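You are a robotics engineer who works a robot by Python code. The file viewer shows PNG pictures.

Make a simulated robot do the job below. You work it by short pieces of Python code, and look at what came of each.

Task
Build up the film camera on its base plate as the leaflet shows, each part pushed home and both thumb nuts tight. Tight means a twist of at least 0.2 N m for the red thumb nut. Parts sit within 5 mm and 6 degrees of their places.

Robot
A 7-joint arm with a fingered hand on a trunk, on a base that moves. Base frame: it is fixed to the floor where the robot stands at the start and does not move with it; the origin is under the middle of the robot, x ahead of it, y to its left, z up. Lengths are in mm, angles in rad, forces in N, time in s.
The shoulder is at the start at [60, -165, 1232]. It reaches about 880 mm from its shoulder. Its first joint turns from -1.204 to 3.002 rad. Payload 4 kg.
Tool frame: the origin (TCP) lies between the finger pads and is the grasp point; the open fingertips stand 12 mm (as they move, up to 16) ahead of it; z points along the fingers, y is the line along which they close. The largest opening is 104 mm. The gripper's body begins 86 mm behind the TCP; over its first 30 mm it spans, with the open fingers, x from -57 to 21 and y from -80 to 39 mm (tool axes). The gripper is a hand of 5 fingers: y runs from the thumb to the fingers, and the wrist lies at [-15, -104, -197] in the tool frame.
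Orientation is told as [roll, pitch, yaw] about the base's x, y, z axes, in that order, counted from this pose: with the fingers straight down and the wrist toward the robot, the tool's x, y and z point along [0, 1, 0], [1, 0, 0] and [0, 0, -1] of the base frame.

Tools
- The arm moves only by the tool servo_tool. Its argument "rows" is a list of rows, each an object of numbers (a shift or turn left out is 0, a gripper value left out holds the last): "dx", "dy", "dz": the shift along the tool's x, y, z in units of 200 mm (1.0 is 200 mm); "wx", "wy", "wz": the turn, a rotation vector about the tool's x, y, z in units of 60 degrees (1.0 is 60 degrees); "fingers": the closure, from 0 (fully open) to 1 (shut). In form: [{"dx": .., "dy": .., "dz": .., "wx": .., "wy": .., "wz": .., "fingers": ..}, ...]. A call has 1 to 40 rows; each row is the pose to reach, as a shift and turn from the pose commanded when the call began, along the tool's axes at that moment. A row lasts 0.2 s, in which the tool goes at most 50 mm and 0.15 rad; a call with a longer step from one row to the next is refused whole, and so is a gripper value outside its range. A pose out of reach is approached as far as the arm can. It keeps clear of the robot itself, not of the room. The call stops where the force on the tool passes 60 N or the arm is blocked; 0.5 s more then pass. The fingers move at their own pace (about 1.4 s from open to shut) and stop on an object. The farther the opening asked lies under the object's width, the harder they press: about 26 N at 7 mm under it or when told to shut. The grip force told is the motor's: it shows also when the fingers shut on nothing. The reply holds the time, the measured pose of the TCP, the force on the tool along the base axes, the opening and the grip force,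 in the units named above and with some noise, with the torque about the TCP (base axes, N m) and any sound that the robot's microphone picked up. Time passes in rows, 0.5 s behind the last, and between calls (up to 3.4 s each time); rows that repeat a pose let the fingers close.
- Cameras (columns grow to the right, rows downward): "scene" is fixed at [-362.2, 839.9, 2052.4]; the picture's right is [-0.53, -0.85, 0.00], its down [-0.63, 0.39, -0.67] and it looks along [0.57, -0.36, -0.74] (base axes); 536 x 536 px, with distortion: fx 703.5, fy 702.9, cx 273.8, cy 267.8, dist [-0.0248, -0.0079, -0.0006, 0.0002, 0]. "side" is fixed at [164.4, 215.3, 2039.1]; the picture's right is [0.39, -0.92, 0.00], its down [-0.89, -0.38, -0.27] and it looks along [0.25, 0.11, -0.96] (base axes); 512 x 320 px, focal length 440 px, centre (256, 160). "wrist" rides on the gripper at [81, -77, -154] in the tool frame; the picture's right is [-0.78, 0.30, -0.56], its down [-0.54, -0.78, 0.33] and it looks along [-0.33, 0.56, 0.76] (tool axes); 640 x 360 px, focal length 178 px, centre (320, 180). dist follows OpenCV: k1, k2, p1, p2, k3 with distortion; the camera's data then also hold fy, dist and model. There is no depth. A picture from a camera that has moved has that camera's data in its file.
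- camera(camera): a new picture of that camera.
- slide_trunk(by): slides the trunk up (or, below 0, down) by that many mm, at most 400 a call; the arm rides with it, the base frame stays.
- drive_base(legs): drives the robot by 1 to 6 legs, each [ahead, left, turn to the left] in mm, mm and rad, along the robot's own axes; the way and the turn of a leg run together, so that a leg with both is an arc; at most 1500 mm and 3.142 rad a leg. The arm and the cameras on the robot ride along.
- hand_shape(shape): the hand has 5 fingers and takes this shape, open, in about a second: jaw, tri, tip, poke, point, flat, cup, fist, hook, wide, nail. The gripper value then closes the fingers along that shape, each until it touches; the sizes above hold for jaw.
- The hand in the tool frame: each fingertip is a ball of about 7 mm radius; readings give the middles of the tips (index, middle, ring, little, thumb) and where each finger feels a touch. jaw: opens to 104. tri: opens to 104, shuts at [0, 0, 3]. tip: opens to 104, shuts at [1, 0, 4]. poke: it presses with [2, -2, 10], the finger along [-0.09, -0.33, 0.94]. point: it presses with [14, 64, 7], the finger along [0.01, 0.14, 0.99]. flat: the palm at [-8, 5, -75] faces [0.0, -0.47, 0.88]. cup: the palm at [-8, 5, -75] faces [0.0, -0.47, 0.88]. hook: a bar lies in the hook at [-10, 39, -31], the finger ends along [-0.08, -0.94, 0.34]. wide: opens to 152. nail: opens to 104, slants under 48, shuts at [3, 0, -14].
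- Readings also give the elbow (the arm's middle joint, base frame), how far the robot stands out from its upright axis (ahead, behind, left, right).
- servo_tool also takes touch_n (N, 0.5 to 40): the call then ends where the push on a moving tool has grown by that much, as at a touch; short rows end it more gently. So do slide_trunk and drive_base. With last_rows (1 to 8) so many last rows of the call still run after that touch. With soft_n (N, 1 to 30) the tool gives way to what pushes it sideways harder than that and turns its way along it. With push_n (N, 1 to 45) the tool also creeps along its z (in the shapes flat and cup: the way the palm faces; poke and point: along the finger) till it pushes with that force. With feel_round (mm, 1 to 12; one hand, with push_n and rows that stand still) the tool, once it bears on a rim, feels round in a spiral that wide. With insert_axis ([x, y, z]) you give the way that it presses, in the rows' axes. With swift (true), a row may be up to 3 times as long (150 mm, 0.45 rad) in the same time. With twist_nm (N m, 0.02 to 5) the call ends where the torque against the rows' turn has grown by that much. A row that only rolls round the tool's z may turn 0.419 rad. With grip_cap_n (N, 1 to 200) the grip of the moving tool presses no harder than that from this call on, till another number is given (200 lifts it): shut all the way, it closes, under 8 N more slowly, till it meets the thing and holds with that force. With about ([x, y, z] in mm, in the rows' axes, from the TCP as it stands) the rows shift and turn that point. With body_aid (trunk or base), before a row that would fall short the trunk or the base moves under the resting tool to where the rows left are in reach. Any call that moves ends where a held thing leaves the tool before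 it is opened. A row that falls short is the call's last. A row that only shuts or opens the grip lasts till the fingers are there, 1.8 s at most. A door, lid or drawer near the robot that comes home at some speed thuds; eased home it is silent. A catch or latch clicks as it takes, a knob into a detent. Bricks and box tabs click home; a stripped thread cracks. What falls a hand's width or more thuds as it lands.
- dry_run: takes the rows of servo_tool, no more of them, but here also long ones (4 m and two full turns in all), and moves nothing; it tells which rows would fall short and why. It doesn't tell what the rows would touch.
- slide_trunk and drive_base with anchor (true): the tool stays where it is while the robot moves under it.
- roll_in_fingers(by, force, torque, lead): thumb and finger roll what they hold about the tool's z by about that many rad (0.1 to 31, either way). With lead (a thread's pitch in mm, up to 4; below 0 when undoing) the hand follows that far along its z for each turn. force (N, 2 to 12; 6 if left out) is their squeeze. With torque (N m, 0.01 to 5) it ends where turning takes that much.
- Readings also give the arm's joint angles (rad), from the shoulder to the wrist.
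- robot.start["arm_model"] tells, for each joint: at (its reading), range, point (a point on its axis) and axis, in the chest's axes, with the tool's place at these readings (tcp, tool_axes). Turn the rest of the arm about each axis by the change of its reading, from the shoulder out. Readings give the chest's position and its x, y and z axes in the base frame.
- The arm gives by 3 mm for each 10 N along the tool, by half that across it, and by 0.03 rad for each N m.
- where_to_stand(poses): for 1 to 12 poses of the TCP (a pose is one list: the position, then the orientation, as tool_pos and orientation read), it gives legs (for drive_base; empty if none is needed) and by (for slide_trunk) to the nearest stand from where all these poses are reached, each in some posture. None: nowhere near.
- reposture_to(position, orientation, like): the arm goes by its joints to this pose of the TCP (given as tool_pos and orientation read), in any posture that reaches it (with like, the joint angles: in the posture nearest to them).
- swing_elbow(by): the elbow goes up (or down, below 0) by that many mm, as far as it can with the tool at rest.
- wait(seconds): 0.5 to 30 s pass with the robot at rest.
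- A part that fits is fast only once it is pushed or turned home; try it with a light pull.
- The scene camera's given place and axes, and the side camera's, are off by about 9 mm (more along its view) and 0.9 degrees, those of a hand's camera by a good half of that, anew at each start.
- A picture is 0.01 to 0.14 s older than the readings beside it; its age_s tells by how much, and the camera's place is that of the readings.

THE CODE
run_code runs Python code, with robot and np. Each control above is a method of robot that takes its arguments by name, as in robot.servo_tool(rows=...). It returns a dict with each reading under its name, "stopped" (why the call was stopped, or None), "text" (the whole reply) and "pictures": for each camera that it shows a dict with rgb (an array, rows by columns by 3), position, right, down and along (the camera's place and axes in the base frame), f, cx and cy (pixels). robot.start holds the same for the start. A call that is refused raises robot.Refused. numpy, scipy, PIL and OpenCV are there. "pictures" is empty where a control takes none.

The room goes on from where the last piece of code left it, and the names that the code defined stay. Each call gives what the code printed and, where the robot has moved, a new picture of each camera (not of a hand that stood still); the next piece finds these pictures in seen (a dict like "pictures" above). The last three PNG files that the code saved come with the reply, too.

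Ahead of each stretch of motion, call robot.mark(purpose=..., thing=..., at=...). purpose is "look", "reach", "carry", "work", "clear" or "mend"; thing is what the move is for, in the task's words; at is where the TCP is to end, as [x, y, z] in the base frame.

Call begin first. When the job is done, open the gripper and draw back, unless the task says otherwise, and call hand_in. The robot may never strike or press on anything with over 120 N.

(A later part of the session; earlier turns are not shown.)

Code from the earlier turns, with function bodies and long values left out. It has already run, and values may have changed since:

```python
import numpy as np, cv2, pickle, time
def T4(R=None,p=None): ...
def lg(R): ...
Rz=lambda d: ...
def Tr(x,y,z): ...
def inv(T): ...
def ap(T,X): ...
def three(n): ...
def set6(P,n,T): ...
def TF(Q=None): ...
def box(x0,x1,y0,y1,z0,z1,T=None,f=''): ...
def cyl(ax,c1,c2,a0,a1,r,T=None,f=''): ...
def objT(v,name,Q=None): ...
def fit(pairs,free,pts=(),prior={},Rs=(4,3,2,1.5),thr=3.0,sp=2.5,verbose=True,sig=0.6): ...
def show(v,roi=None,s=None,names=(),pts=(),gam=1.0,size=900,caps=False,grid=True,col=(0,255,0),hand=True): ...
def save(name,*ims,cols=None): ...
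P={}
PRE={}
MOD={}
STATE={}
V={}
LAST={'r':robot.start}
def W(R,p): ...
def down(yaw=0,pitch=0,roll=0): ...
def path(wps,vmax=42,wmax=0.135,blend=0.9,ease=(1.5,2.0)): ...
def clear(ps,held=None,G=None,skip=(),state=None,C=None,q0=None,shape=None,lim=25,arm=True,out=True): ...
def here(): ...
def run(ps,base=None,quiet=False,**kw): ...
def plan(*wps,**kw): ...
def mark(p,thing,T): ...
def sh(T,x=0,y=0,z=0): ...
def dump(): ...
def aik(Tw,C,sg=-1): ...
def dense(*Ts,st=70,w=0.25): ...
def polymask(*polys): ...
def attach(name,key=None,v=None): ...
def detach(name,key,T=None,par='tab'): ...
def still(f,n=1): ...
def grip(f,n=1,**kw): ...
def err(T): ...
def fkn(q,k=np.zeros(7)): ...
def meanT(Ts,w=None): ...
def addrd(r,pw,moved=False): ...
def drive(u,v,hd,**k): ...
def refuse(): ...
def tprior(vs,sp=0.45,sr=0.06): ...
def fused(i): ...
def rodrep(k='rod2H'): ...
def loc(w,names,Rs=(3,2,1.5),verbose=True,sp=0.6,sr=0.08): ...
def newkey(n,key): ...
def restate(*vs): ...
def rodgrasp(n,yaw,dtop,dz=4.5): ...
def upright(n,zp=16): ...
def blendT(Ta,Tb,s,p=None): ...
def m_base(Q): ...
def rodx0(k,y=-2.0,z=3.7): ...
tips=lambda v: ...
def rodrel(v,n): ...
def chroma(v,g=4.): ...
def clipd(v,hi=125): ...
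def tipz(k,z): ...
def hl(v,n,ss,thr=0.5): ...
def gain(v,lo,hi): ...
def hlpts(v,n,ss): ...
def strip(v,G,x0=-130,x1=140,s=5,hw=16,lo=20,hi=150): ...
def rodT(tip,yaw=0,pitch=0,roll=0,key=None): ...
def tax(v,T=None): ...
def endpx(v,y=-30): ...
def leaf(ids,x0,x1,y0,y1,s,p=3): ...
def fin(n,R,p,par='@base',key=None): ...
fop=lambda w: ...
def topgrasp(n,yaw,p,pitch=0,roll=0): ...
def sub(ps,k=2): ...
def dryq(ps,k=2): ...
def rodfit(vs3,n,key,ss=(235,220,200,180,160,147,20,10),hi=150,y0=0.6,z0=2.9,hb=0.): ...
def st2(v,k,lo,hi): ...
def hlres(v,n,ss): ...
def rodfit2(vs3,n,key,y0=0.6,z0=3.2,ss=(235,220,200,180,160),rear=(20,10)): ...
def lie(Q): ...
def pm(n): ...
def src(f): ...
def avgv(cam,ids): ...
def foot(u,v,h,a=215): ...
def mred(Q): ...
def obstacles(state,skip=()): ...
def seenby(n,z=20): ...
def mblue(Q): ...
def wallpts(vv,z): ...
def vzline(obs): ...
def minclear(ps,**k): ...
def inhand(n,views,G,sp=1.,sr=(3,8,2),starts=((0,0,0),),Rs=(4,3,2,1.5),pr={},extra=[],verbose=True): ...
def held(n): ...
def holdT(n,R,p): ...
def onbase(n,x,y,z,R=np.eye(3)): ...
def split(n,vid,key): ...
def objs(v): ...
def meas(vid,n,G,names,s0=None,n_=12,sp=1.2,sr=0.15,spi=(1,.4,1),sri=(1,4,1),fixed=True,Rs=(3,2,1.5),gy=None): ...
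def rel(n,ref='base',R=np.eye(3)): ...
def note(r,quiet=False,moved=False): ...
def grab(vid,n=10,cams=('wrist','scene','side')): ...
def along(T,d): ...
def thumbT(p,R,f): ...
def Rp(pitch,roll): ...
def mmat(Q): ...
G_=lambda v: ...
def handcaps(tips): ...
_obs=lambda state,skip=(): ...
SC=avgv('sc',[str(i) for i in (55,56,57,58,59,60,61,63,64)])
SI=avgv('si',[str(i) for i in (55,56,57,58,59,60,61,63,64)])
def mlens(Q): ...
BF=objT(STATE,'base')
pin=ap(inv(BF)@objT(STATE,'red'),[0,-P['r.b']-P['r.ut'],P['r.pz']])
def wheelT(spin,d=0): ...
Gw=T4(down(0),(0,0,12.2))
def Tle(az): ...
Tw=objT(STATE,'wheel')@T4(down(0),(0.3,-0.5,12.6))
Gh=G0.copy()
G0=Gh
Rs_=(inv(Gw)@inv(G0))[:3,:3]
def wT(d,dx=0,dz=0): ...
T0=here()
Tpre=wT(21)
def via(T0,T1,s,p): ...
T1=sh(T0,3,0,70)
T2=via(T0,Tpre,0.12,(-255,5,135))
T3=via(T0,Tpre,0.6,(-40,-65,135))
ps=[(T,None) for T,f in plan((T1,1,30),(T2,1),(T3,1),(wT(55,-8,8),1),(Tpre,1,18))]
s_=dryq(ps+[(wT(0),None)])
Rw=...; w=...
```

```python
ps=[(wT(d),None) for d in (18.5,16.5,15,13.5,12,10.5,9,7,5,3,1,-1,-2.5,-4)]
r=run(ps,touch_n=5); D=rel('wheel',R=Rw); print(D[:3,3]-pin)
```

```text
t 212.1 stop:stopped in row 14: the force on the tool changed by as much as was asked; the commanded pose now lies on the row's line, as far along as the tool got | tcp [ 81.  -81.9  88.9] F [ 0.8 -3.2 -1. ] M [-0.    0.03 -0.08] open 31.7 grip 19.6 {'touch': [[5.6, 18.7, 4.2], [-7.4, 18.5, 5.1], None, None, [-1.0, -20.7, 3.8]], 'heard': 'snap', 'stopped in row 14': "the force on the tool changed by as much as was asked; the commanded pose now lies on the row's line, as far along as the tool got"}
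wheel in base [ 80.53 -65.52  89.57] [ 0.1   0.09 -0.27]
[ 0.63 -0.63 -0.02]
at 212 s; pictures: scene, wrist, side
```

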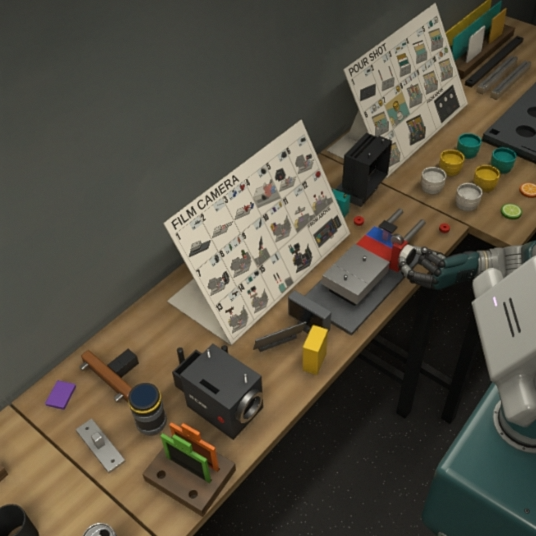

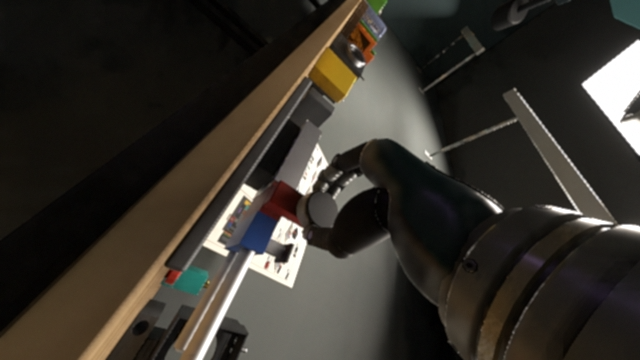

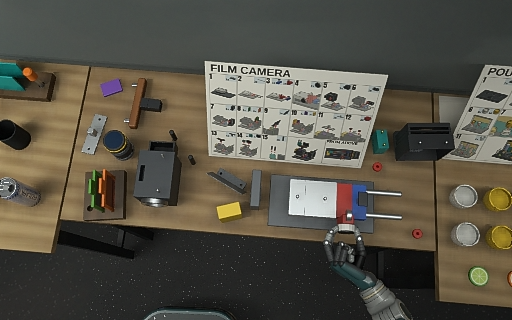

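```python
fin('wheel',Rw,pin); dump()
print({k:round(v,2) for k,v in P.items() if k.startswith('c.')}); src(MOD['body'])
save('a.png',show(V['wr67'],(110,0,390,240),4,['body'],gam=.6))
save('b.png',show(gain(V['wr50'],5,120),(225,210,350,360),6,['body']),show(gain(SC,5,100),'body',6,['body']))
```

```text
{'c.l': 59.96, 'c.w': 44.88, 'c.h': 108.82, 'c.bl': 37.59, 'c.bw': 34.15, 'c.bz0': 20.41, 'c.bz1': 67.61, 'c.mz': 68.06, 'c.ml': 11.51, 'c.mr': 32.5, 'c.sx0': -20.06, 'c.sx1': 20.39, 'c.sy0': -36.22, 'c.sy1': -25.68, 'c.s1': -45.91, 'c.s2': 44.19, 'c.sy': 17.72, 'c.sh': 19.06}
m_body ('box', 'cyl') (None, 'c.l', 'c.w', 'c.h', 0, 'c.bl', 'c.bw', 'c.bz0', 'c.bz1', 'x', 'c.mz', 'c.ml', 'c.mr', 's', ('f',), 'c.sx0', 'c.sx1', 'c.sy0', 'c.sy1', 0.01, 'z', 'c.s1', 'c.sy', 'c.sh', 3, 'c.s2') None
at 212 s; pictures: a.png, b.png
```

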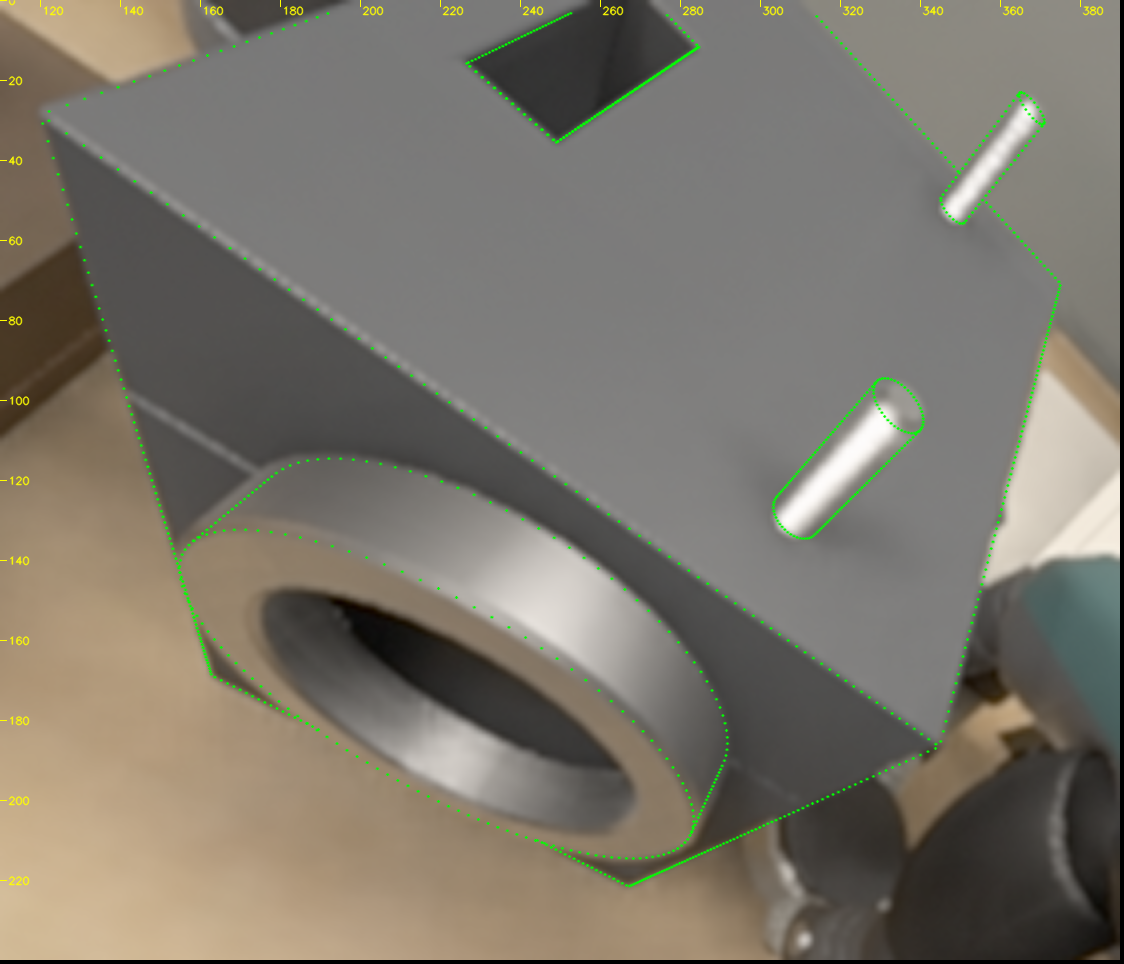

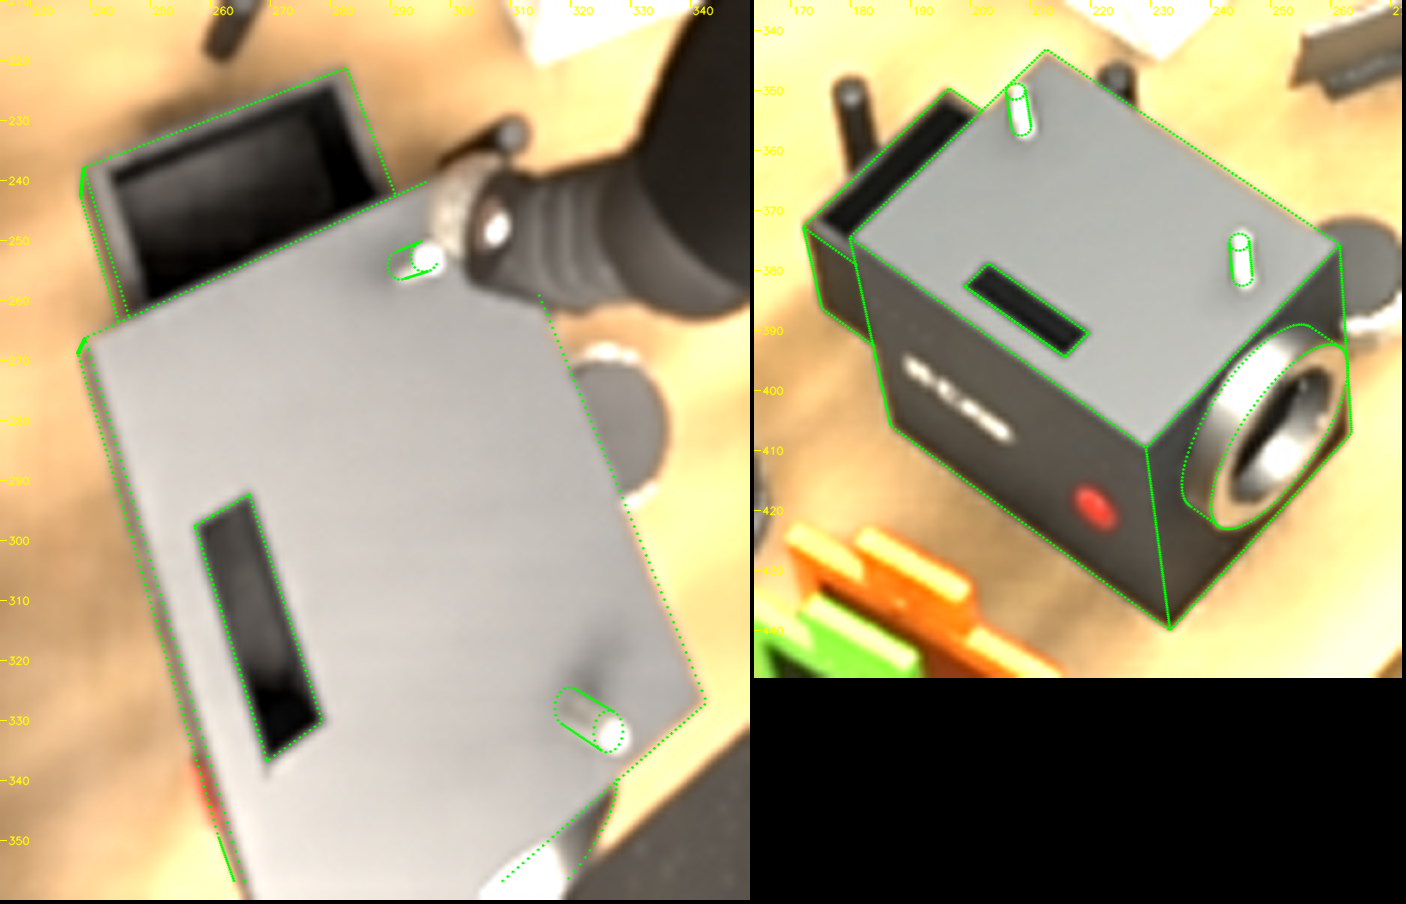

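```python
P.update({'c.mi':21.5,'c.px0':-93.5,'c.px1':-61,'c.pw':30,'c.sr':3})
def mbody(Q):
    g=lambda k:Q['c.'+k]; l=g('l')
    return [box(-l,l,-g('w'),g('w'),0,g('h')),box(-l-g('bl'),-l,-g('bw'),g('bw'),g('bz0'),g('bz1')),cyl('x',0,g('mz'),l,l+g('ml'),g('mr')),box(g('sx0'),g('sx1'),g('sy0'),g('sy1'),g('h')+.01,g('h')+.01)]+\
      [cyl('z',g(k),g('sy'),g('h'),g('h')+g('sh'),g('sr'),f='s') for k in('s1','s2')]+[cyl('x',0,g('mz'),l+g('ml')+.01,l+g('ml')+.01,g('mi')),box(g('px0'),g('px1'),-g('pw'),g('pw'),g('bz1')+.01,g('bz1')+.01)]
MOD['body']=mbody
vb=[V[k] for k in('wr66','wr67','wr50','wr53','wr33','wr0')]; t=tprior(vb,1,.12)
fb=three('body0')+['c.'+k for k in('l','w','h','bl','bw','bz0','bz1','mz','ml','mr','mi','sx0','sx1','sy0','sy1','s1','s2','sy','sh','sr','px0','pw')]
fit([(v,['body','leaf','yel']) for v in vb]+[(SC,['body']),(SI,['body'])],fb+list(t),prior={**t,'c.sr':(3,.2)},Rs=(2,1.5,1),sp=2.5,verbose=['c.','body'])
Gbo=T4(down(0),(-3,0,78)); Tbo=objT(STATE,'body')@Gbo
T0=here(); T1=T0@Tr(0,0,-40); Tpb=sh(Tbo,0,0,75); T2=via(T0,Tpb,0.35,(-30,-70,165)); T3=via(T0,Tpb,0.72,(-270,10,195))
ps=[(T0,0.45)]+path([(T0,0.45),(T1,0.4,22),(T2,0.2),(T3,0.0),(Tpb,0.0,30)])
b=clear(ps); s_=dryq(ps+[(Tbo,0)]); print(s_); clear([(Tbo,0)],shape='jaw',arm=False)
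```

```text
n 5503 med|e| 0.20 body0.x=-401.07(0.07) body0.y=19.48(0.10) body0.rz=-89.17(0.04) c.l=59.95(0.07) c.w=44.80(0.05) c.h=108.82(0.14) c.bl=38.24(0.35) c.bw=33.77(0.26) c.bz0=19.98(1.80) c.bz1=68.68(0.52) c.mz=68.64(0.21) c.ml=11.44(0.06) c.mr=32.26(0.11) c.mi=23.85(0.06) c.sx0=-19.75(0.19) c.sx1=20.07(0.11) c.sy0=-36.46(0.06) c.sy1=-25.59(0.05) c.s1=-45.20(0.84) c.s2=44.63(0.48) c.sy=17.93(0.34) c.sh=19.44(0.42) c.sr=2.97(0.16) c.px0=-94.55(0.26) c.pw=29.25(0.19)
clear(28): wheel 5(idx@0), red 15(idx@0), base 25(idx@0) | ik err 1.230, margins [0.34 0.   0.74 0.75 0.   0.81 0.82], qend [-0.81  2.57  0.08  1.51 -2.86 -1.01  2.18]
8:joint 2, 5 at its end  28.0/0.14
clear(1): body 1(idx@0)
at 212 s; pictures: scene, wrist, side
```

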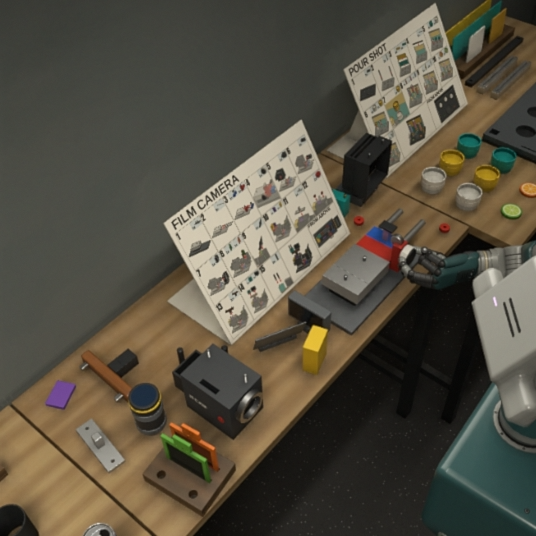

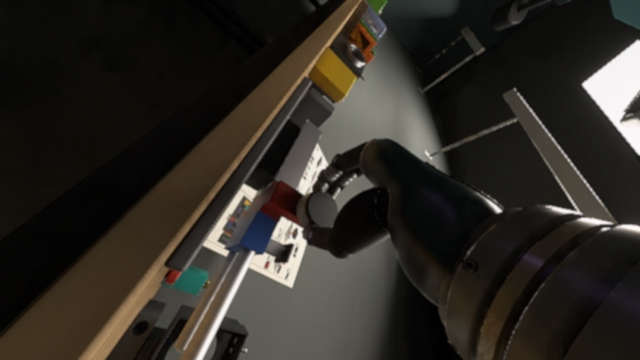

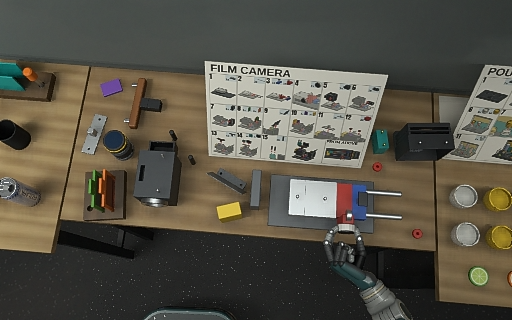

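```python
Gbo=T4(down(0),(-3,0,85)); Tbo=objT(STATE,'body')@Gbo; Tpb=sh(Tbo,0,0,62)
Tdn=W(down(0),(0,0,0))
T2=via(T0,Tdn,0.45,(-10,-75,150)); T3=W(down(-15),(-230,25,175))
ps=[(T0,0.45)]+path([(T0,0.45),(T1,0.4,22),(T2,0.2),(T3,0.0),(Tpb,0.0,36)])
b=clear(ps); s_=dryq(ps+[(Tbo,0)]); print(s_); clear([(Tbo,0)],shape='jaw',arm=False)
if s_=='OK' and min(v[0] for k,v in b.items() if k not in('wheel',))>8:
    mark('reach','camera body',Tbo); run(ps); note(robot.hand_shape(shape='jaw')); LAST['f']=0
    w,sc,si=grab('69',10); loc(w,['body','yel','mon','base','leaf'],Rs=(5,3,2,1.5),sp=2,sr=.25); err(Tbo)
    save('a.png',show(w,None,2,['body','wheel','red','base','leaf','yel','flag','mon'],gam=.8))
```

```text
clear(32): wheel 5(idx@0), red 15(idx@0), base 25(idx@0), body 25(thumb@26) | ik err 0.002, margins [1.06 0.34 0.38 0.12 0.5  0.24 0.32], qend [ 1.91 -0.06 -2.19  1.22  1.86 -1.73  2.68]
OK
clear(1): body 2(idx@0)
t 220.7 stop:None | tcp [-401.4   16.8  145. ] F [-0.4 -0.1  0.2] M [ 0.01 -0.   -0.03] open 103.2 grip 0.1 
t 221.6 stop:None | tcp [-402.2   16.9  145.7] F [ 0.6 -0.2 -1. ] M [-0.04 -0.05  0.01] open 103.2 grip 0.1 
loc [ 1.03 -0.71 -0.83 -0.01 -0.21 -0.24]
err tool axes [ -4.54  -1.86 -61.57] [ 0.12  0.28 -1.07]
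at 222 s; pictures: scene, wrist, side, a.png
```

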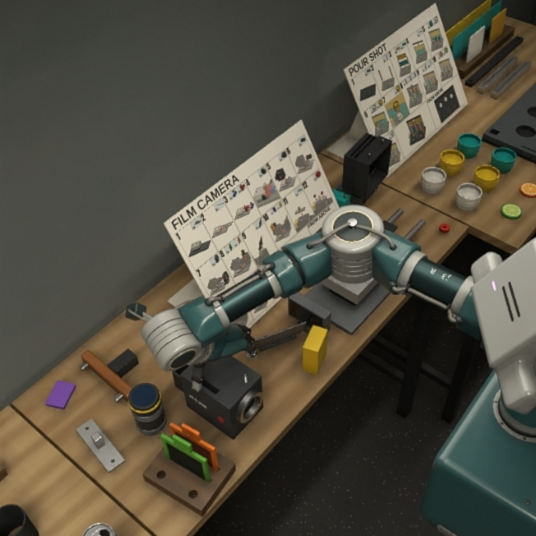

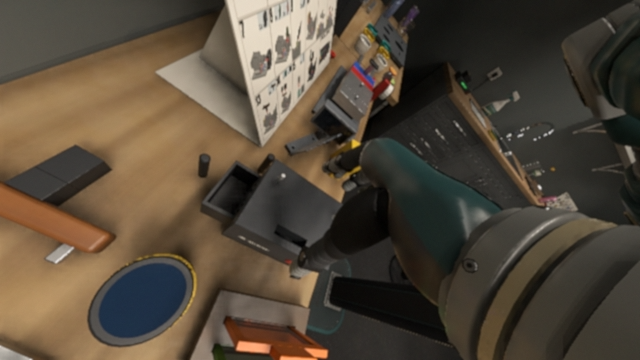

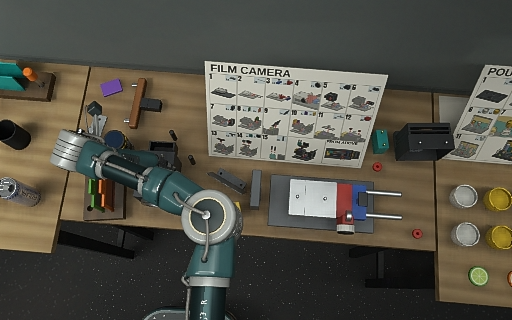

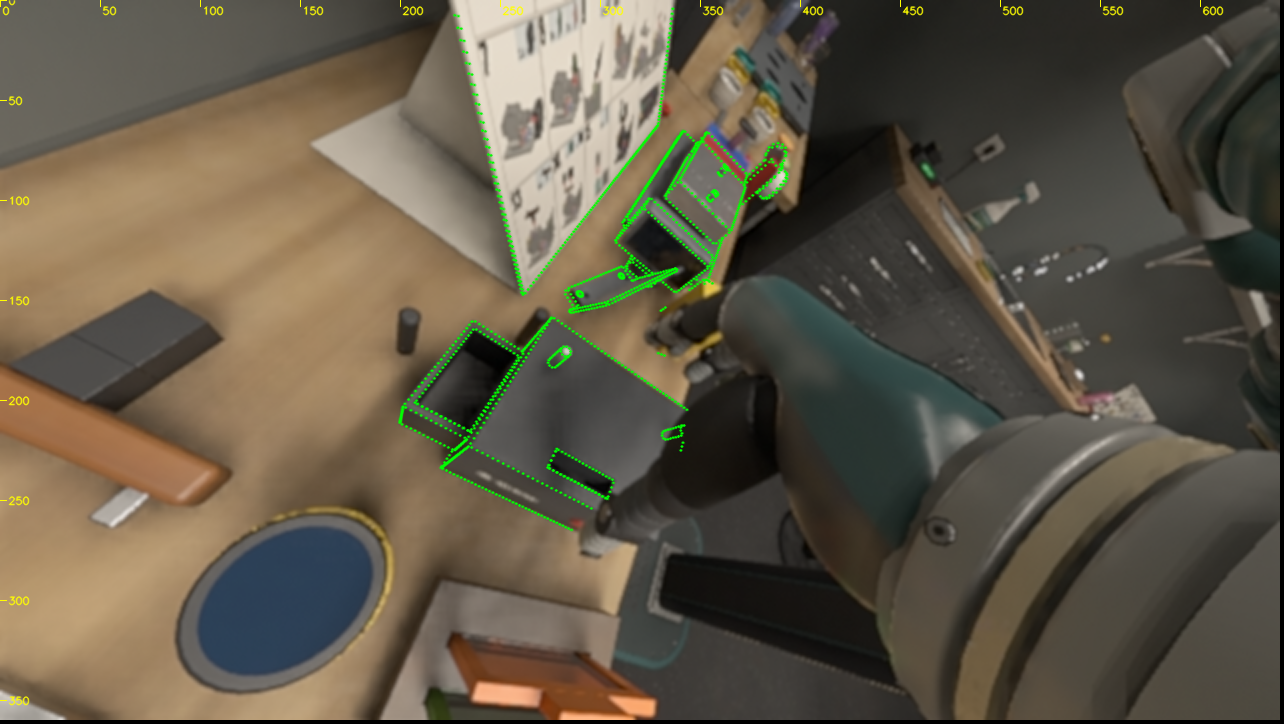

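```python
Tbo=objT(STATE,'body')@Gbo@Tr(0,0.5,0)
ps=plan((sh(Tbo,0,0,36),0),(Tbo,0),vmax=14); r=run(ps,touch_n=5); err(Tbo)
if not r['stopped']:
    grip(1,grip_cap_n=200); print(LAST['r']['fingertips'])
    w,sc,si=grab('70',10); loc(w,['yel','mon','base','leaf','ant1','lens'],sp=1.5,sr=.2); attach('body'); restate(w); G0=held('body'); G0=inhand('body',w,G0,sp=(1.5,1.5,1),sr=(1,1,2)); PRE['bodyH']=G0; set6(P,'bodyH',np.eye(4))
    save('a.png',show(w,(130,60,420,330),4,['body'],gam=.6))
```

```text
t 224.7 stop:None | tcp [-401.1   20.9   87.1] F [-0.3  1.1  1.4] M [0.   0.01 0.  ] open 101.3 grip 0.0 {'touch': [[7.1, 44.9, -22.3], None, None, None, [2.1, -44.9, -21.4]]}
err tool axes [-1.61 -0.54 -2.1 ] [-0.15 -0.25 -0.1 ]
t 225.4 stop:None | tcp [-400.6   21.1   87. ] F [ 0.8 -0.9  2.7] M [-0.04 -0.04  0.07] open 97.6 grip 0.1 {'mean force': [-0.12, -0.57, 2.71], 'touch': [[6.1, 43.1, -21.6], None, None, [-43.3, 43.6, -21.6], [2.1, -45.7, -22.5]]}
[[5.6, 58.3, 2.9], [-11.7, 51.5, 3.5], [-27.1, 51.0, -0.4], [-43.1, 51.8, -16.4], [0.3, -61.4, 0.6]]
loc [ 0.96 -0.54  0.58  0.08 -0.   -0.13]
inhand [ 0.29 -0.38  1.23  0.33  0.39 -0.19] sd [0.04 0.15 0.25 0.1  0.09 0.09] score 406
at 225 s; pictures: scene, wrist, side, a.png
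```

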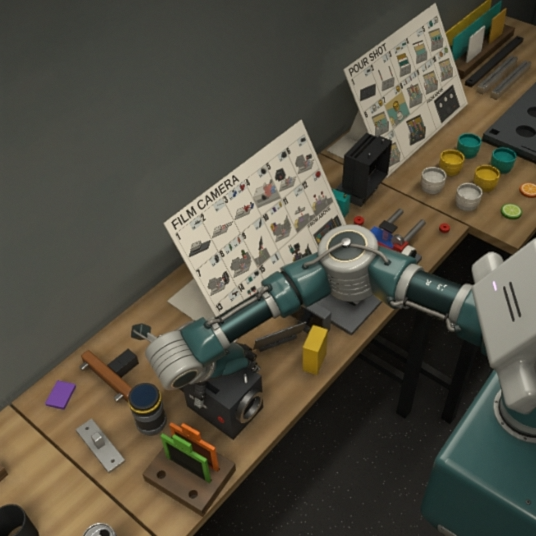

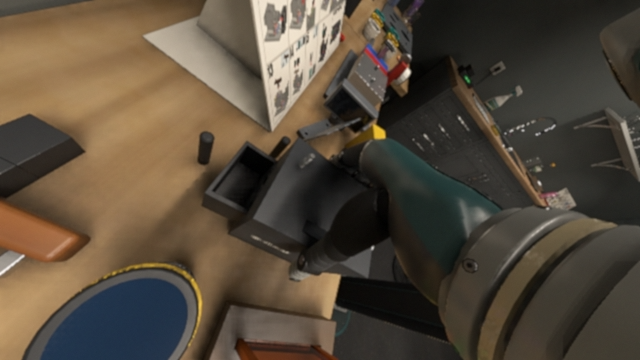

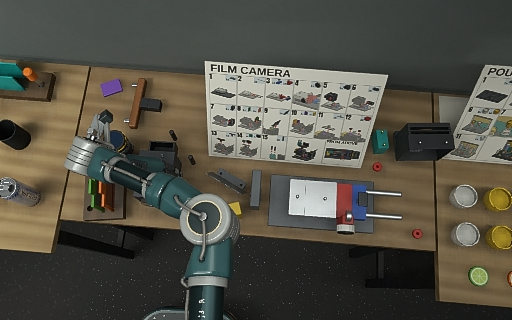

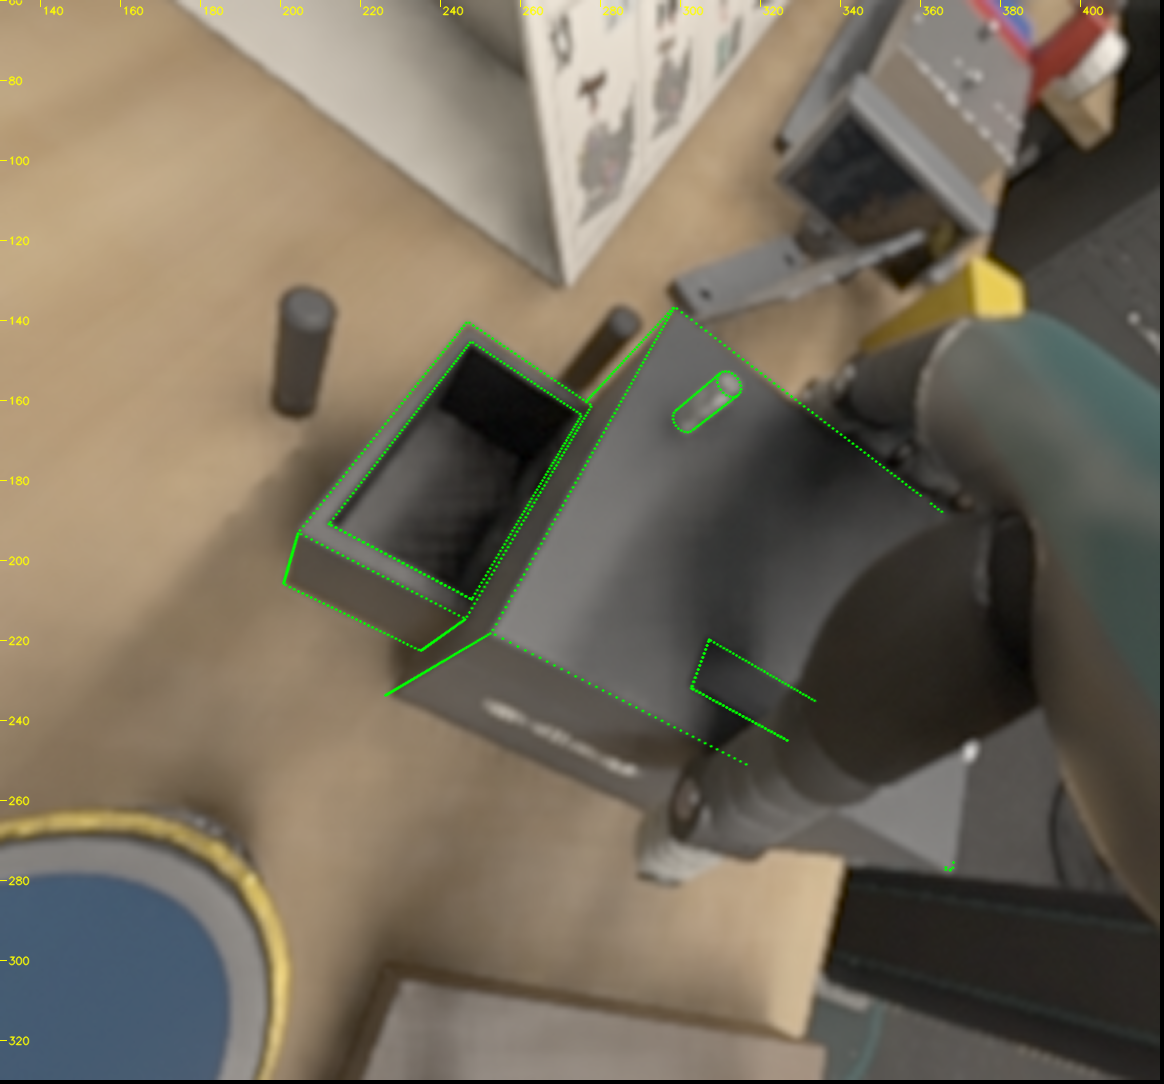

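```python
STATE['body']='body0'
Gbo=T4(down(0,6,20),(-4,0,95)); Tbo=objT(STATE,'body')@Gbo
print(ap(Gbo,[[6,51,3],[-11,51,4],[-28,51,0],[-43,51,-17],[0,-51,2]]).round(1))
ps=plan((sh(blendT(here(),Tbo,0.3),0,0,5),0),(Tbo,0),vmax=12); clear(ps); s_=dryq(ps,1); print(s_)
if s_=='OK':
    mark('mend','camera body',Tbo); run(ps); err(Tbo); grip(1,grip_cap_n=200); print(LAST['r']['fingertips'])
```

```text
[[-10.7  50.8  99.6]
 [  5.   51.5  92.9]
 [ 22.3  51.7  90.8]
 [ 42.2  50.6 101.6]
 [ -4.7 -50.5  87.8]]
clear(5): body -32(thumb@0) | ik err 0.017, margins [1.25 0.36 0.42 1.11 1.25 0.   0.  ], qend [ 1.46  0.05 -1.81  1.4   1.06 -2.01  3.  ]
OK
t 226.9 stop:None | tcp [-400.8   26.2   94.6] F [2.  0.4 0.9] M [-0.03 -0.05  0.02] open 97.5 grip 0.0 {'touch': [None, None, None, [-44.2, 45.8, -23.6], None]}
err tool axes [2.36 0.29 1.35] [ 0.4  -1.1   0.27]
t 227.9 stop:None | tcp [-400.    26.5   94.5] F [ 1.3 -0.3  0.7] M [-0.07 -0.07  0.04] open 85.9 grip 8.5 {'mean force': [0.11, -0.65, 0.47], 'touch': [None, [-10.3, 43.2, 2.9], [-27.3, 43.6, -1.5], [-44.0, 44.5, -25.5], [-0.3, -44.2, -18.9]]}
[[5.9, 53.7, 3.8], [-11.2, 50.0, 3.4], [-27.1, 48.7, -0.3], [-42.6, 55.3, -18.0], [-0.4, -52.8, 1.8]]
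at 228 s; pictures: scene, wrist, side
```

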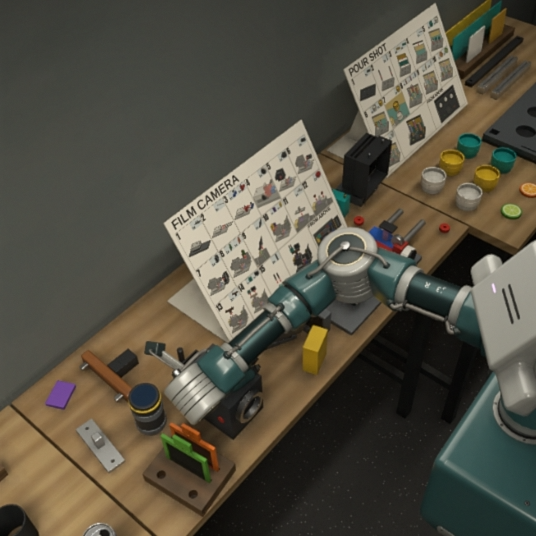

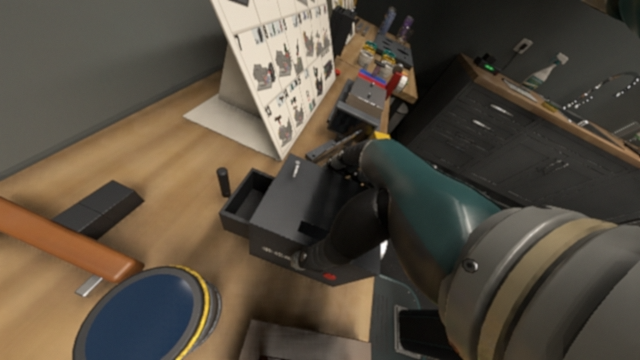

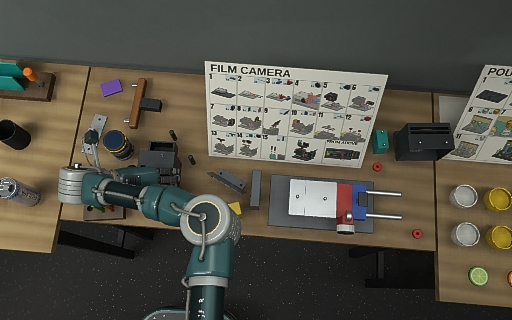

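```python
r=grip(1,4); print(r['fingertips']); print(r['text'][-900:])
```

```text
t 228.8 stop:None | tcp [-401.2   26.4   94.3] F [ 0.5 -0.8  0.4] M [-0.11  0.05  0.22] open 84.6 grip 25.7 {'mean force': [0.0, -1.11, 0.92], 'touch': [[7.0, 45.8, -7.0], [-10.9, 45.6, 2.5], [-27.0, 44.0, 0.0], [-44.2, 46.1, -24.7], [0.7, -45.2, 3.3]]}
[[6.5, 48.9, 4.3], [-10.6, 49.0, 4.8], [-27.8, 49.7, -0.2], [-42.6, 55.3, -18.0], [0.6, -49.8, 3.2]]
t: 228.8
tool_pos: [322.6, 555.8, 955.4]
orientation: [0.327, -0.094, -1.233]
force: [-0.6, -0.7, 0.4]
mean force: [0.0, -1.11, 0.92]
ft_torque: [0.01, 0.12, 0.22]
opening: 84.6
grasp_force: 25.7
shape: jaw
fingertips: [[6.5, 48.9, 4.3], [-10.6, 49.0, 4.8], [-27.8, 49.7, -0.2], [-42.6, 55.3, -18.0], [0.6, -49.8, 3.2]]
touch: [[7.0, 45.8, -7.0], [-10.9, 45.6, 2.5], [-27.0, 44.0, 0.0], [-44.2, 46.1, -24.7], [0.7, -45.2, 3.3]]
joint angles: [1.47, 0.058, -1.803, 1.407, 1.077, -2.005, 3.011]
elbow: [232.2, 332.8, 1209.0]
joints allow a turn about the tool's z of: [0.0, -2.793]
trunk travel left (down, up): [-747.0, 163.0]
robot x, y, heading: [-199.8, 350.7, 0.359]
stands out: [574.0, 240.0, 240.0, 240.0]
chest position: [-194.6, 352.5, 1248.8]
chest axes: [[0.9376, 0.3478, -0.0028], [-0.3478, 0.9376, 0.0009], [0.003, 0.0001, 1.0]]
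at 229 s; pictures: scene, wrist, side
```

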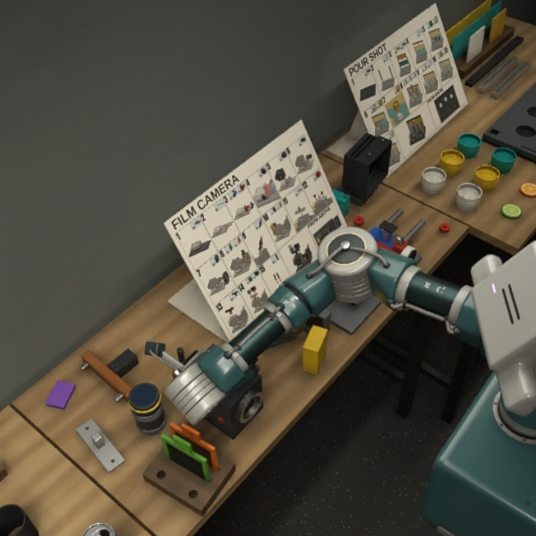

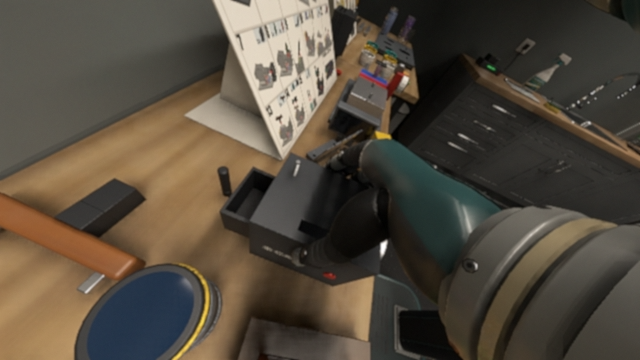

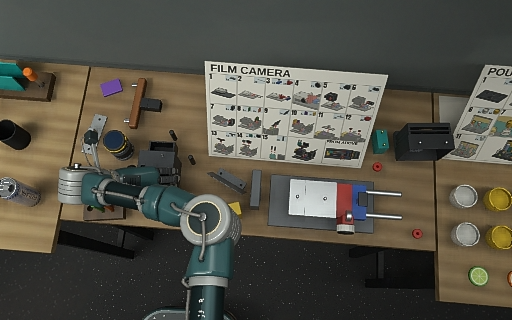

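```python
w,sc,si=grab('71',10); loc(w,['yel','mon','base','leaf','ant1','lens'],sp=1.5,sr=.2); attach('body'); restate(w); G0=held('body'); G0=inhand('body',w,G0,sp=(1.5,1.5,1),sr=(1,1,2)); PRE['bodyH']=G0; set6(P,'bodyH',np.eye(4))
def bT(n,yaw,p): return W(Rz(yaw),p)@inv(held(n))
T1=bT('body',-86,(-399,19,22))
ps=[(T,None) for T,f in plan((T1,1),vmax=8)]; s_=dryq(ps,1); print(s_)
if s_=='OK':
    mark('carry','camera body',BF@Tr(0,0,67.4)@inv(G0)); run(ps+[ps[-1]]*2)
    w,=grab('72',10,('wrist',)); G1=inhand('body',w,G0,sp=(2,2,3),sr=(3,3,4),starts=[(0,0,0),(0,0,4),(0,0,-4)]); print(LAST['r']['fingertips'])
    save('a.png',show(w,(150,100,420,330),4,['body'],gam=.6))
```

```text
loc [ 0.66 -0.9   0.28  0.07 -0.02 -0.02]
inhand [ 0.14 -0.28  0.95  0.11 -0.05 -0.14] sd [0.08 0.05 0.16 0.06 0.08 0.06] score 454
OK
t 230.3 stop:None | tcp [-399.8   23.8  116.6] F [ -0.8  -0.9 -11.2] M [0.02 0.   0.01] open 84.6 grip 25.9 {'mean force': [0.03, -0.4, -11.23], 'touch': [[6.6, 45.9, -6.0], [-11.0, 44.5, 3.3], [-27.3, 44.0, -0.4], [-43.4, 44.8, -22.0], [0.7, -44.9, 2.7]]}
inhand [-0.16 -0.29  0.98 -0.06  2.2   0.71] sd [0.08 0.06 0.18 0.05 0.09 0.05] score 506
[[4.1, 49.4, 4.6], [-10.6, 49.0, 4.8], [-26.4, 48.9, 0.7], [-42.8, 53.2, -17.4], [1.0, -49.7, 4.0]]
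at 230 s; pictures: scene, wrist, side, a.png
```

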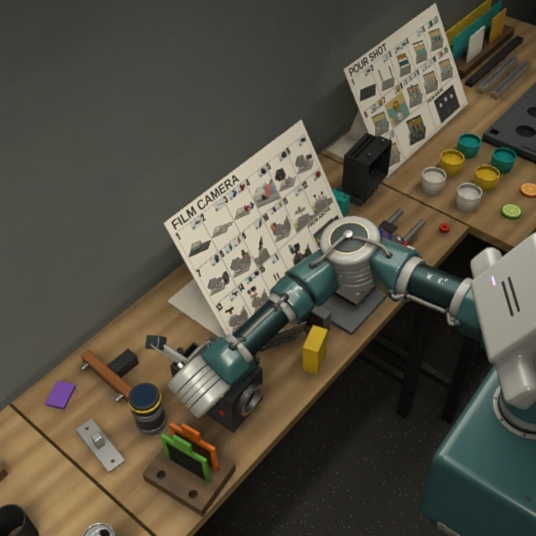

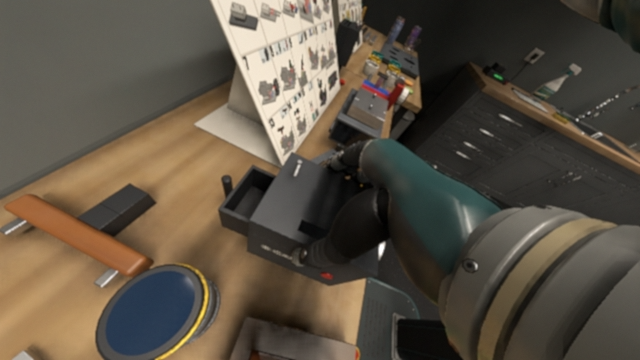

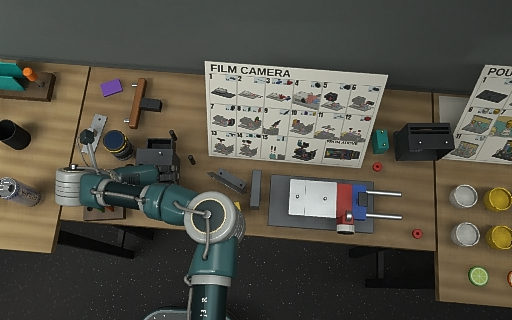

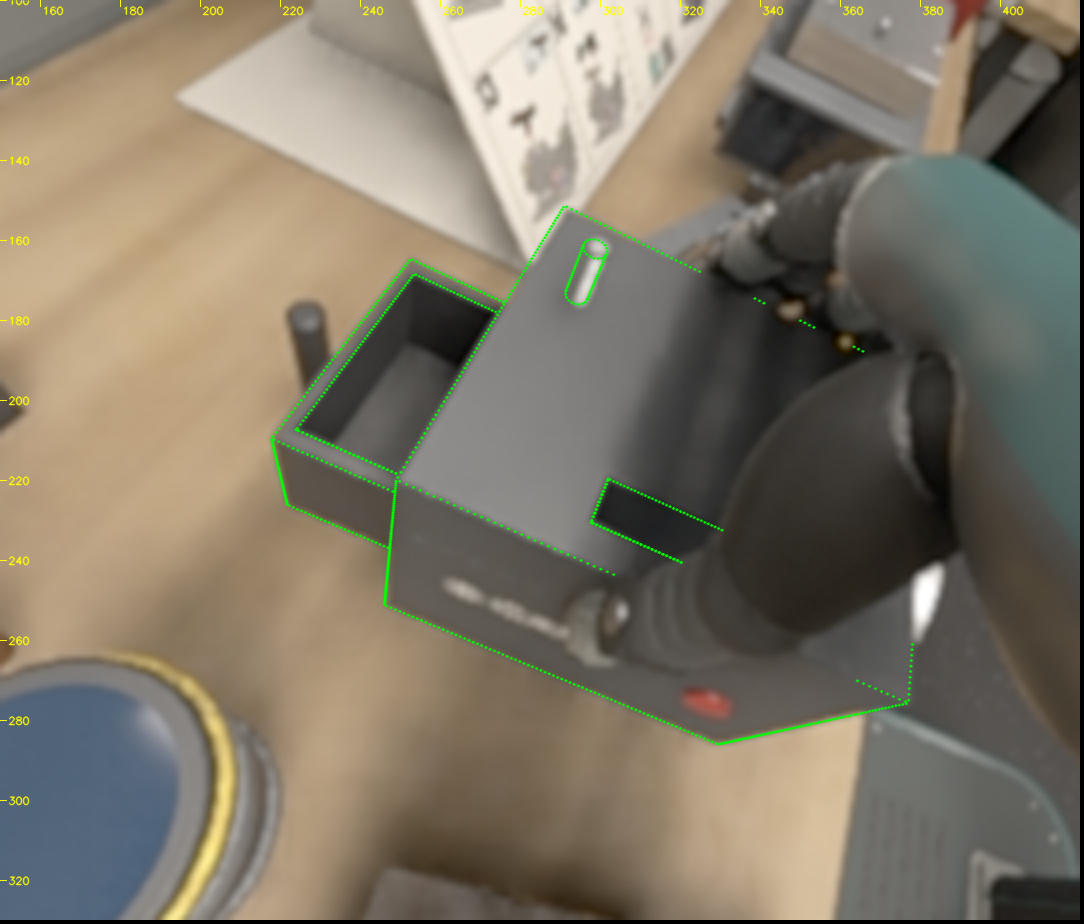

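```python
Tpre=onbase('body',-3,0,88)
ps=[(T,None) for T,f in plan((bT('body',-72,(-385,14,78)),1,18),(bT('body',-42,(-300,2,104)),1),(bT('body',-8,(-130,-4,104)),1),(onbase('body',-22,0,98),1),(Tpre,1,12),vmax=30,wmax=0.1,ease=(2.5,2.5))]
b=clear(ps,held='body'); s_=dryq(ps+[(onbase('body',0,0,67),None)]); print(s_)
if s_=='OK' and min(v[0] for k,v in b.items() if k not in('base*','red*'))>10:
    run(ps); BL=['base','leaf','rod1','rod2','red','blue','wheel','mon','yel']
    w,sc,si=meas('73','body',G0,BL,spi=(1.5,.7,2),sri=(1,3,2)); rel('body')
    save('a.png',show(w,(120,100,440,340),4,BL+['body'],gam=.7))
    save('b.png',show(sc,(280,180,440,340),5,BL+['body'],gam=.7),show(si,(260,140,390,250),6,BL+['body'],gam=.7))
```

```text
clear(23): base* 9(HELD@22), red* 10(HELD@22), wheel* 20(HELD@22), table* 21(HELD@0), ant1* 24(HELD@0), yel* 24(HELD@15) | ik err 0.008, margins [0.83 0.47 0.31 0.28 1.26 0.05 0.  ], qend [ 2.12  1.59 -2.22  1.83  1.6  -0.68  0.32]
OK
t 235.9 stop:None | tcp [ -8.8  -4.5 184.8] F [ -0.6   0.4 -10.8] M [ 0.03  0.04 -0.01] open 84.4 grip 25.7 {'touch': [[6.3, 45.9, -4.9], [-11.7, 45.3, 3.9], [-26.7, 45.1, -0.3], None, [-0.9, -44.6, 2.6]]}
loc [-0.9   0.38 -0.85 -0.02  0.07 -0.02] inhand [-0.87  0.34  1.6  -0.37  1.64 -0.49]
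body in base [-0.65  1.71 88.47] [ 0.65 -0.71  0.77]
at 236 s; pictures: scene, wrist, side, a.png, b.png
```

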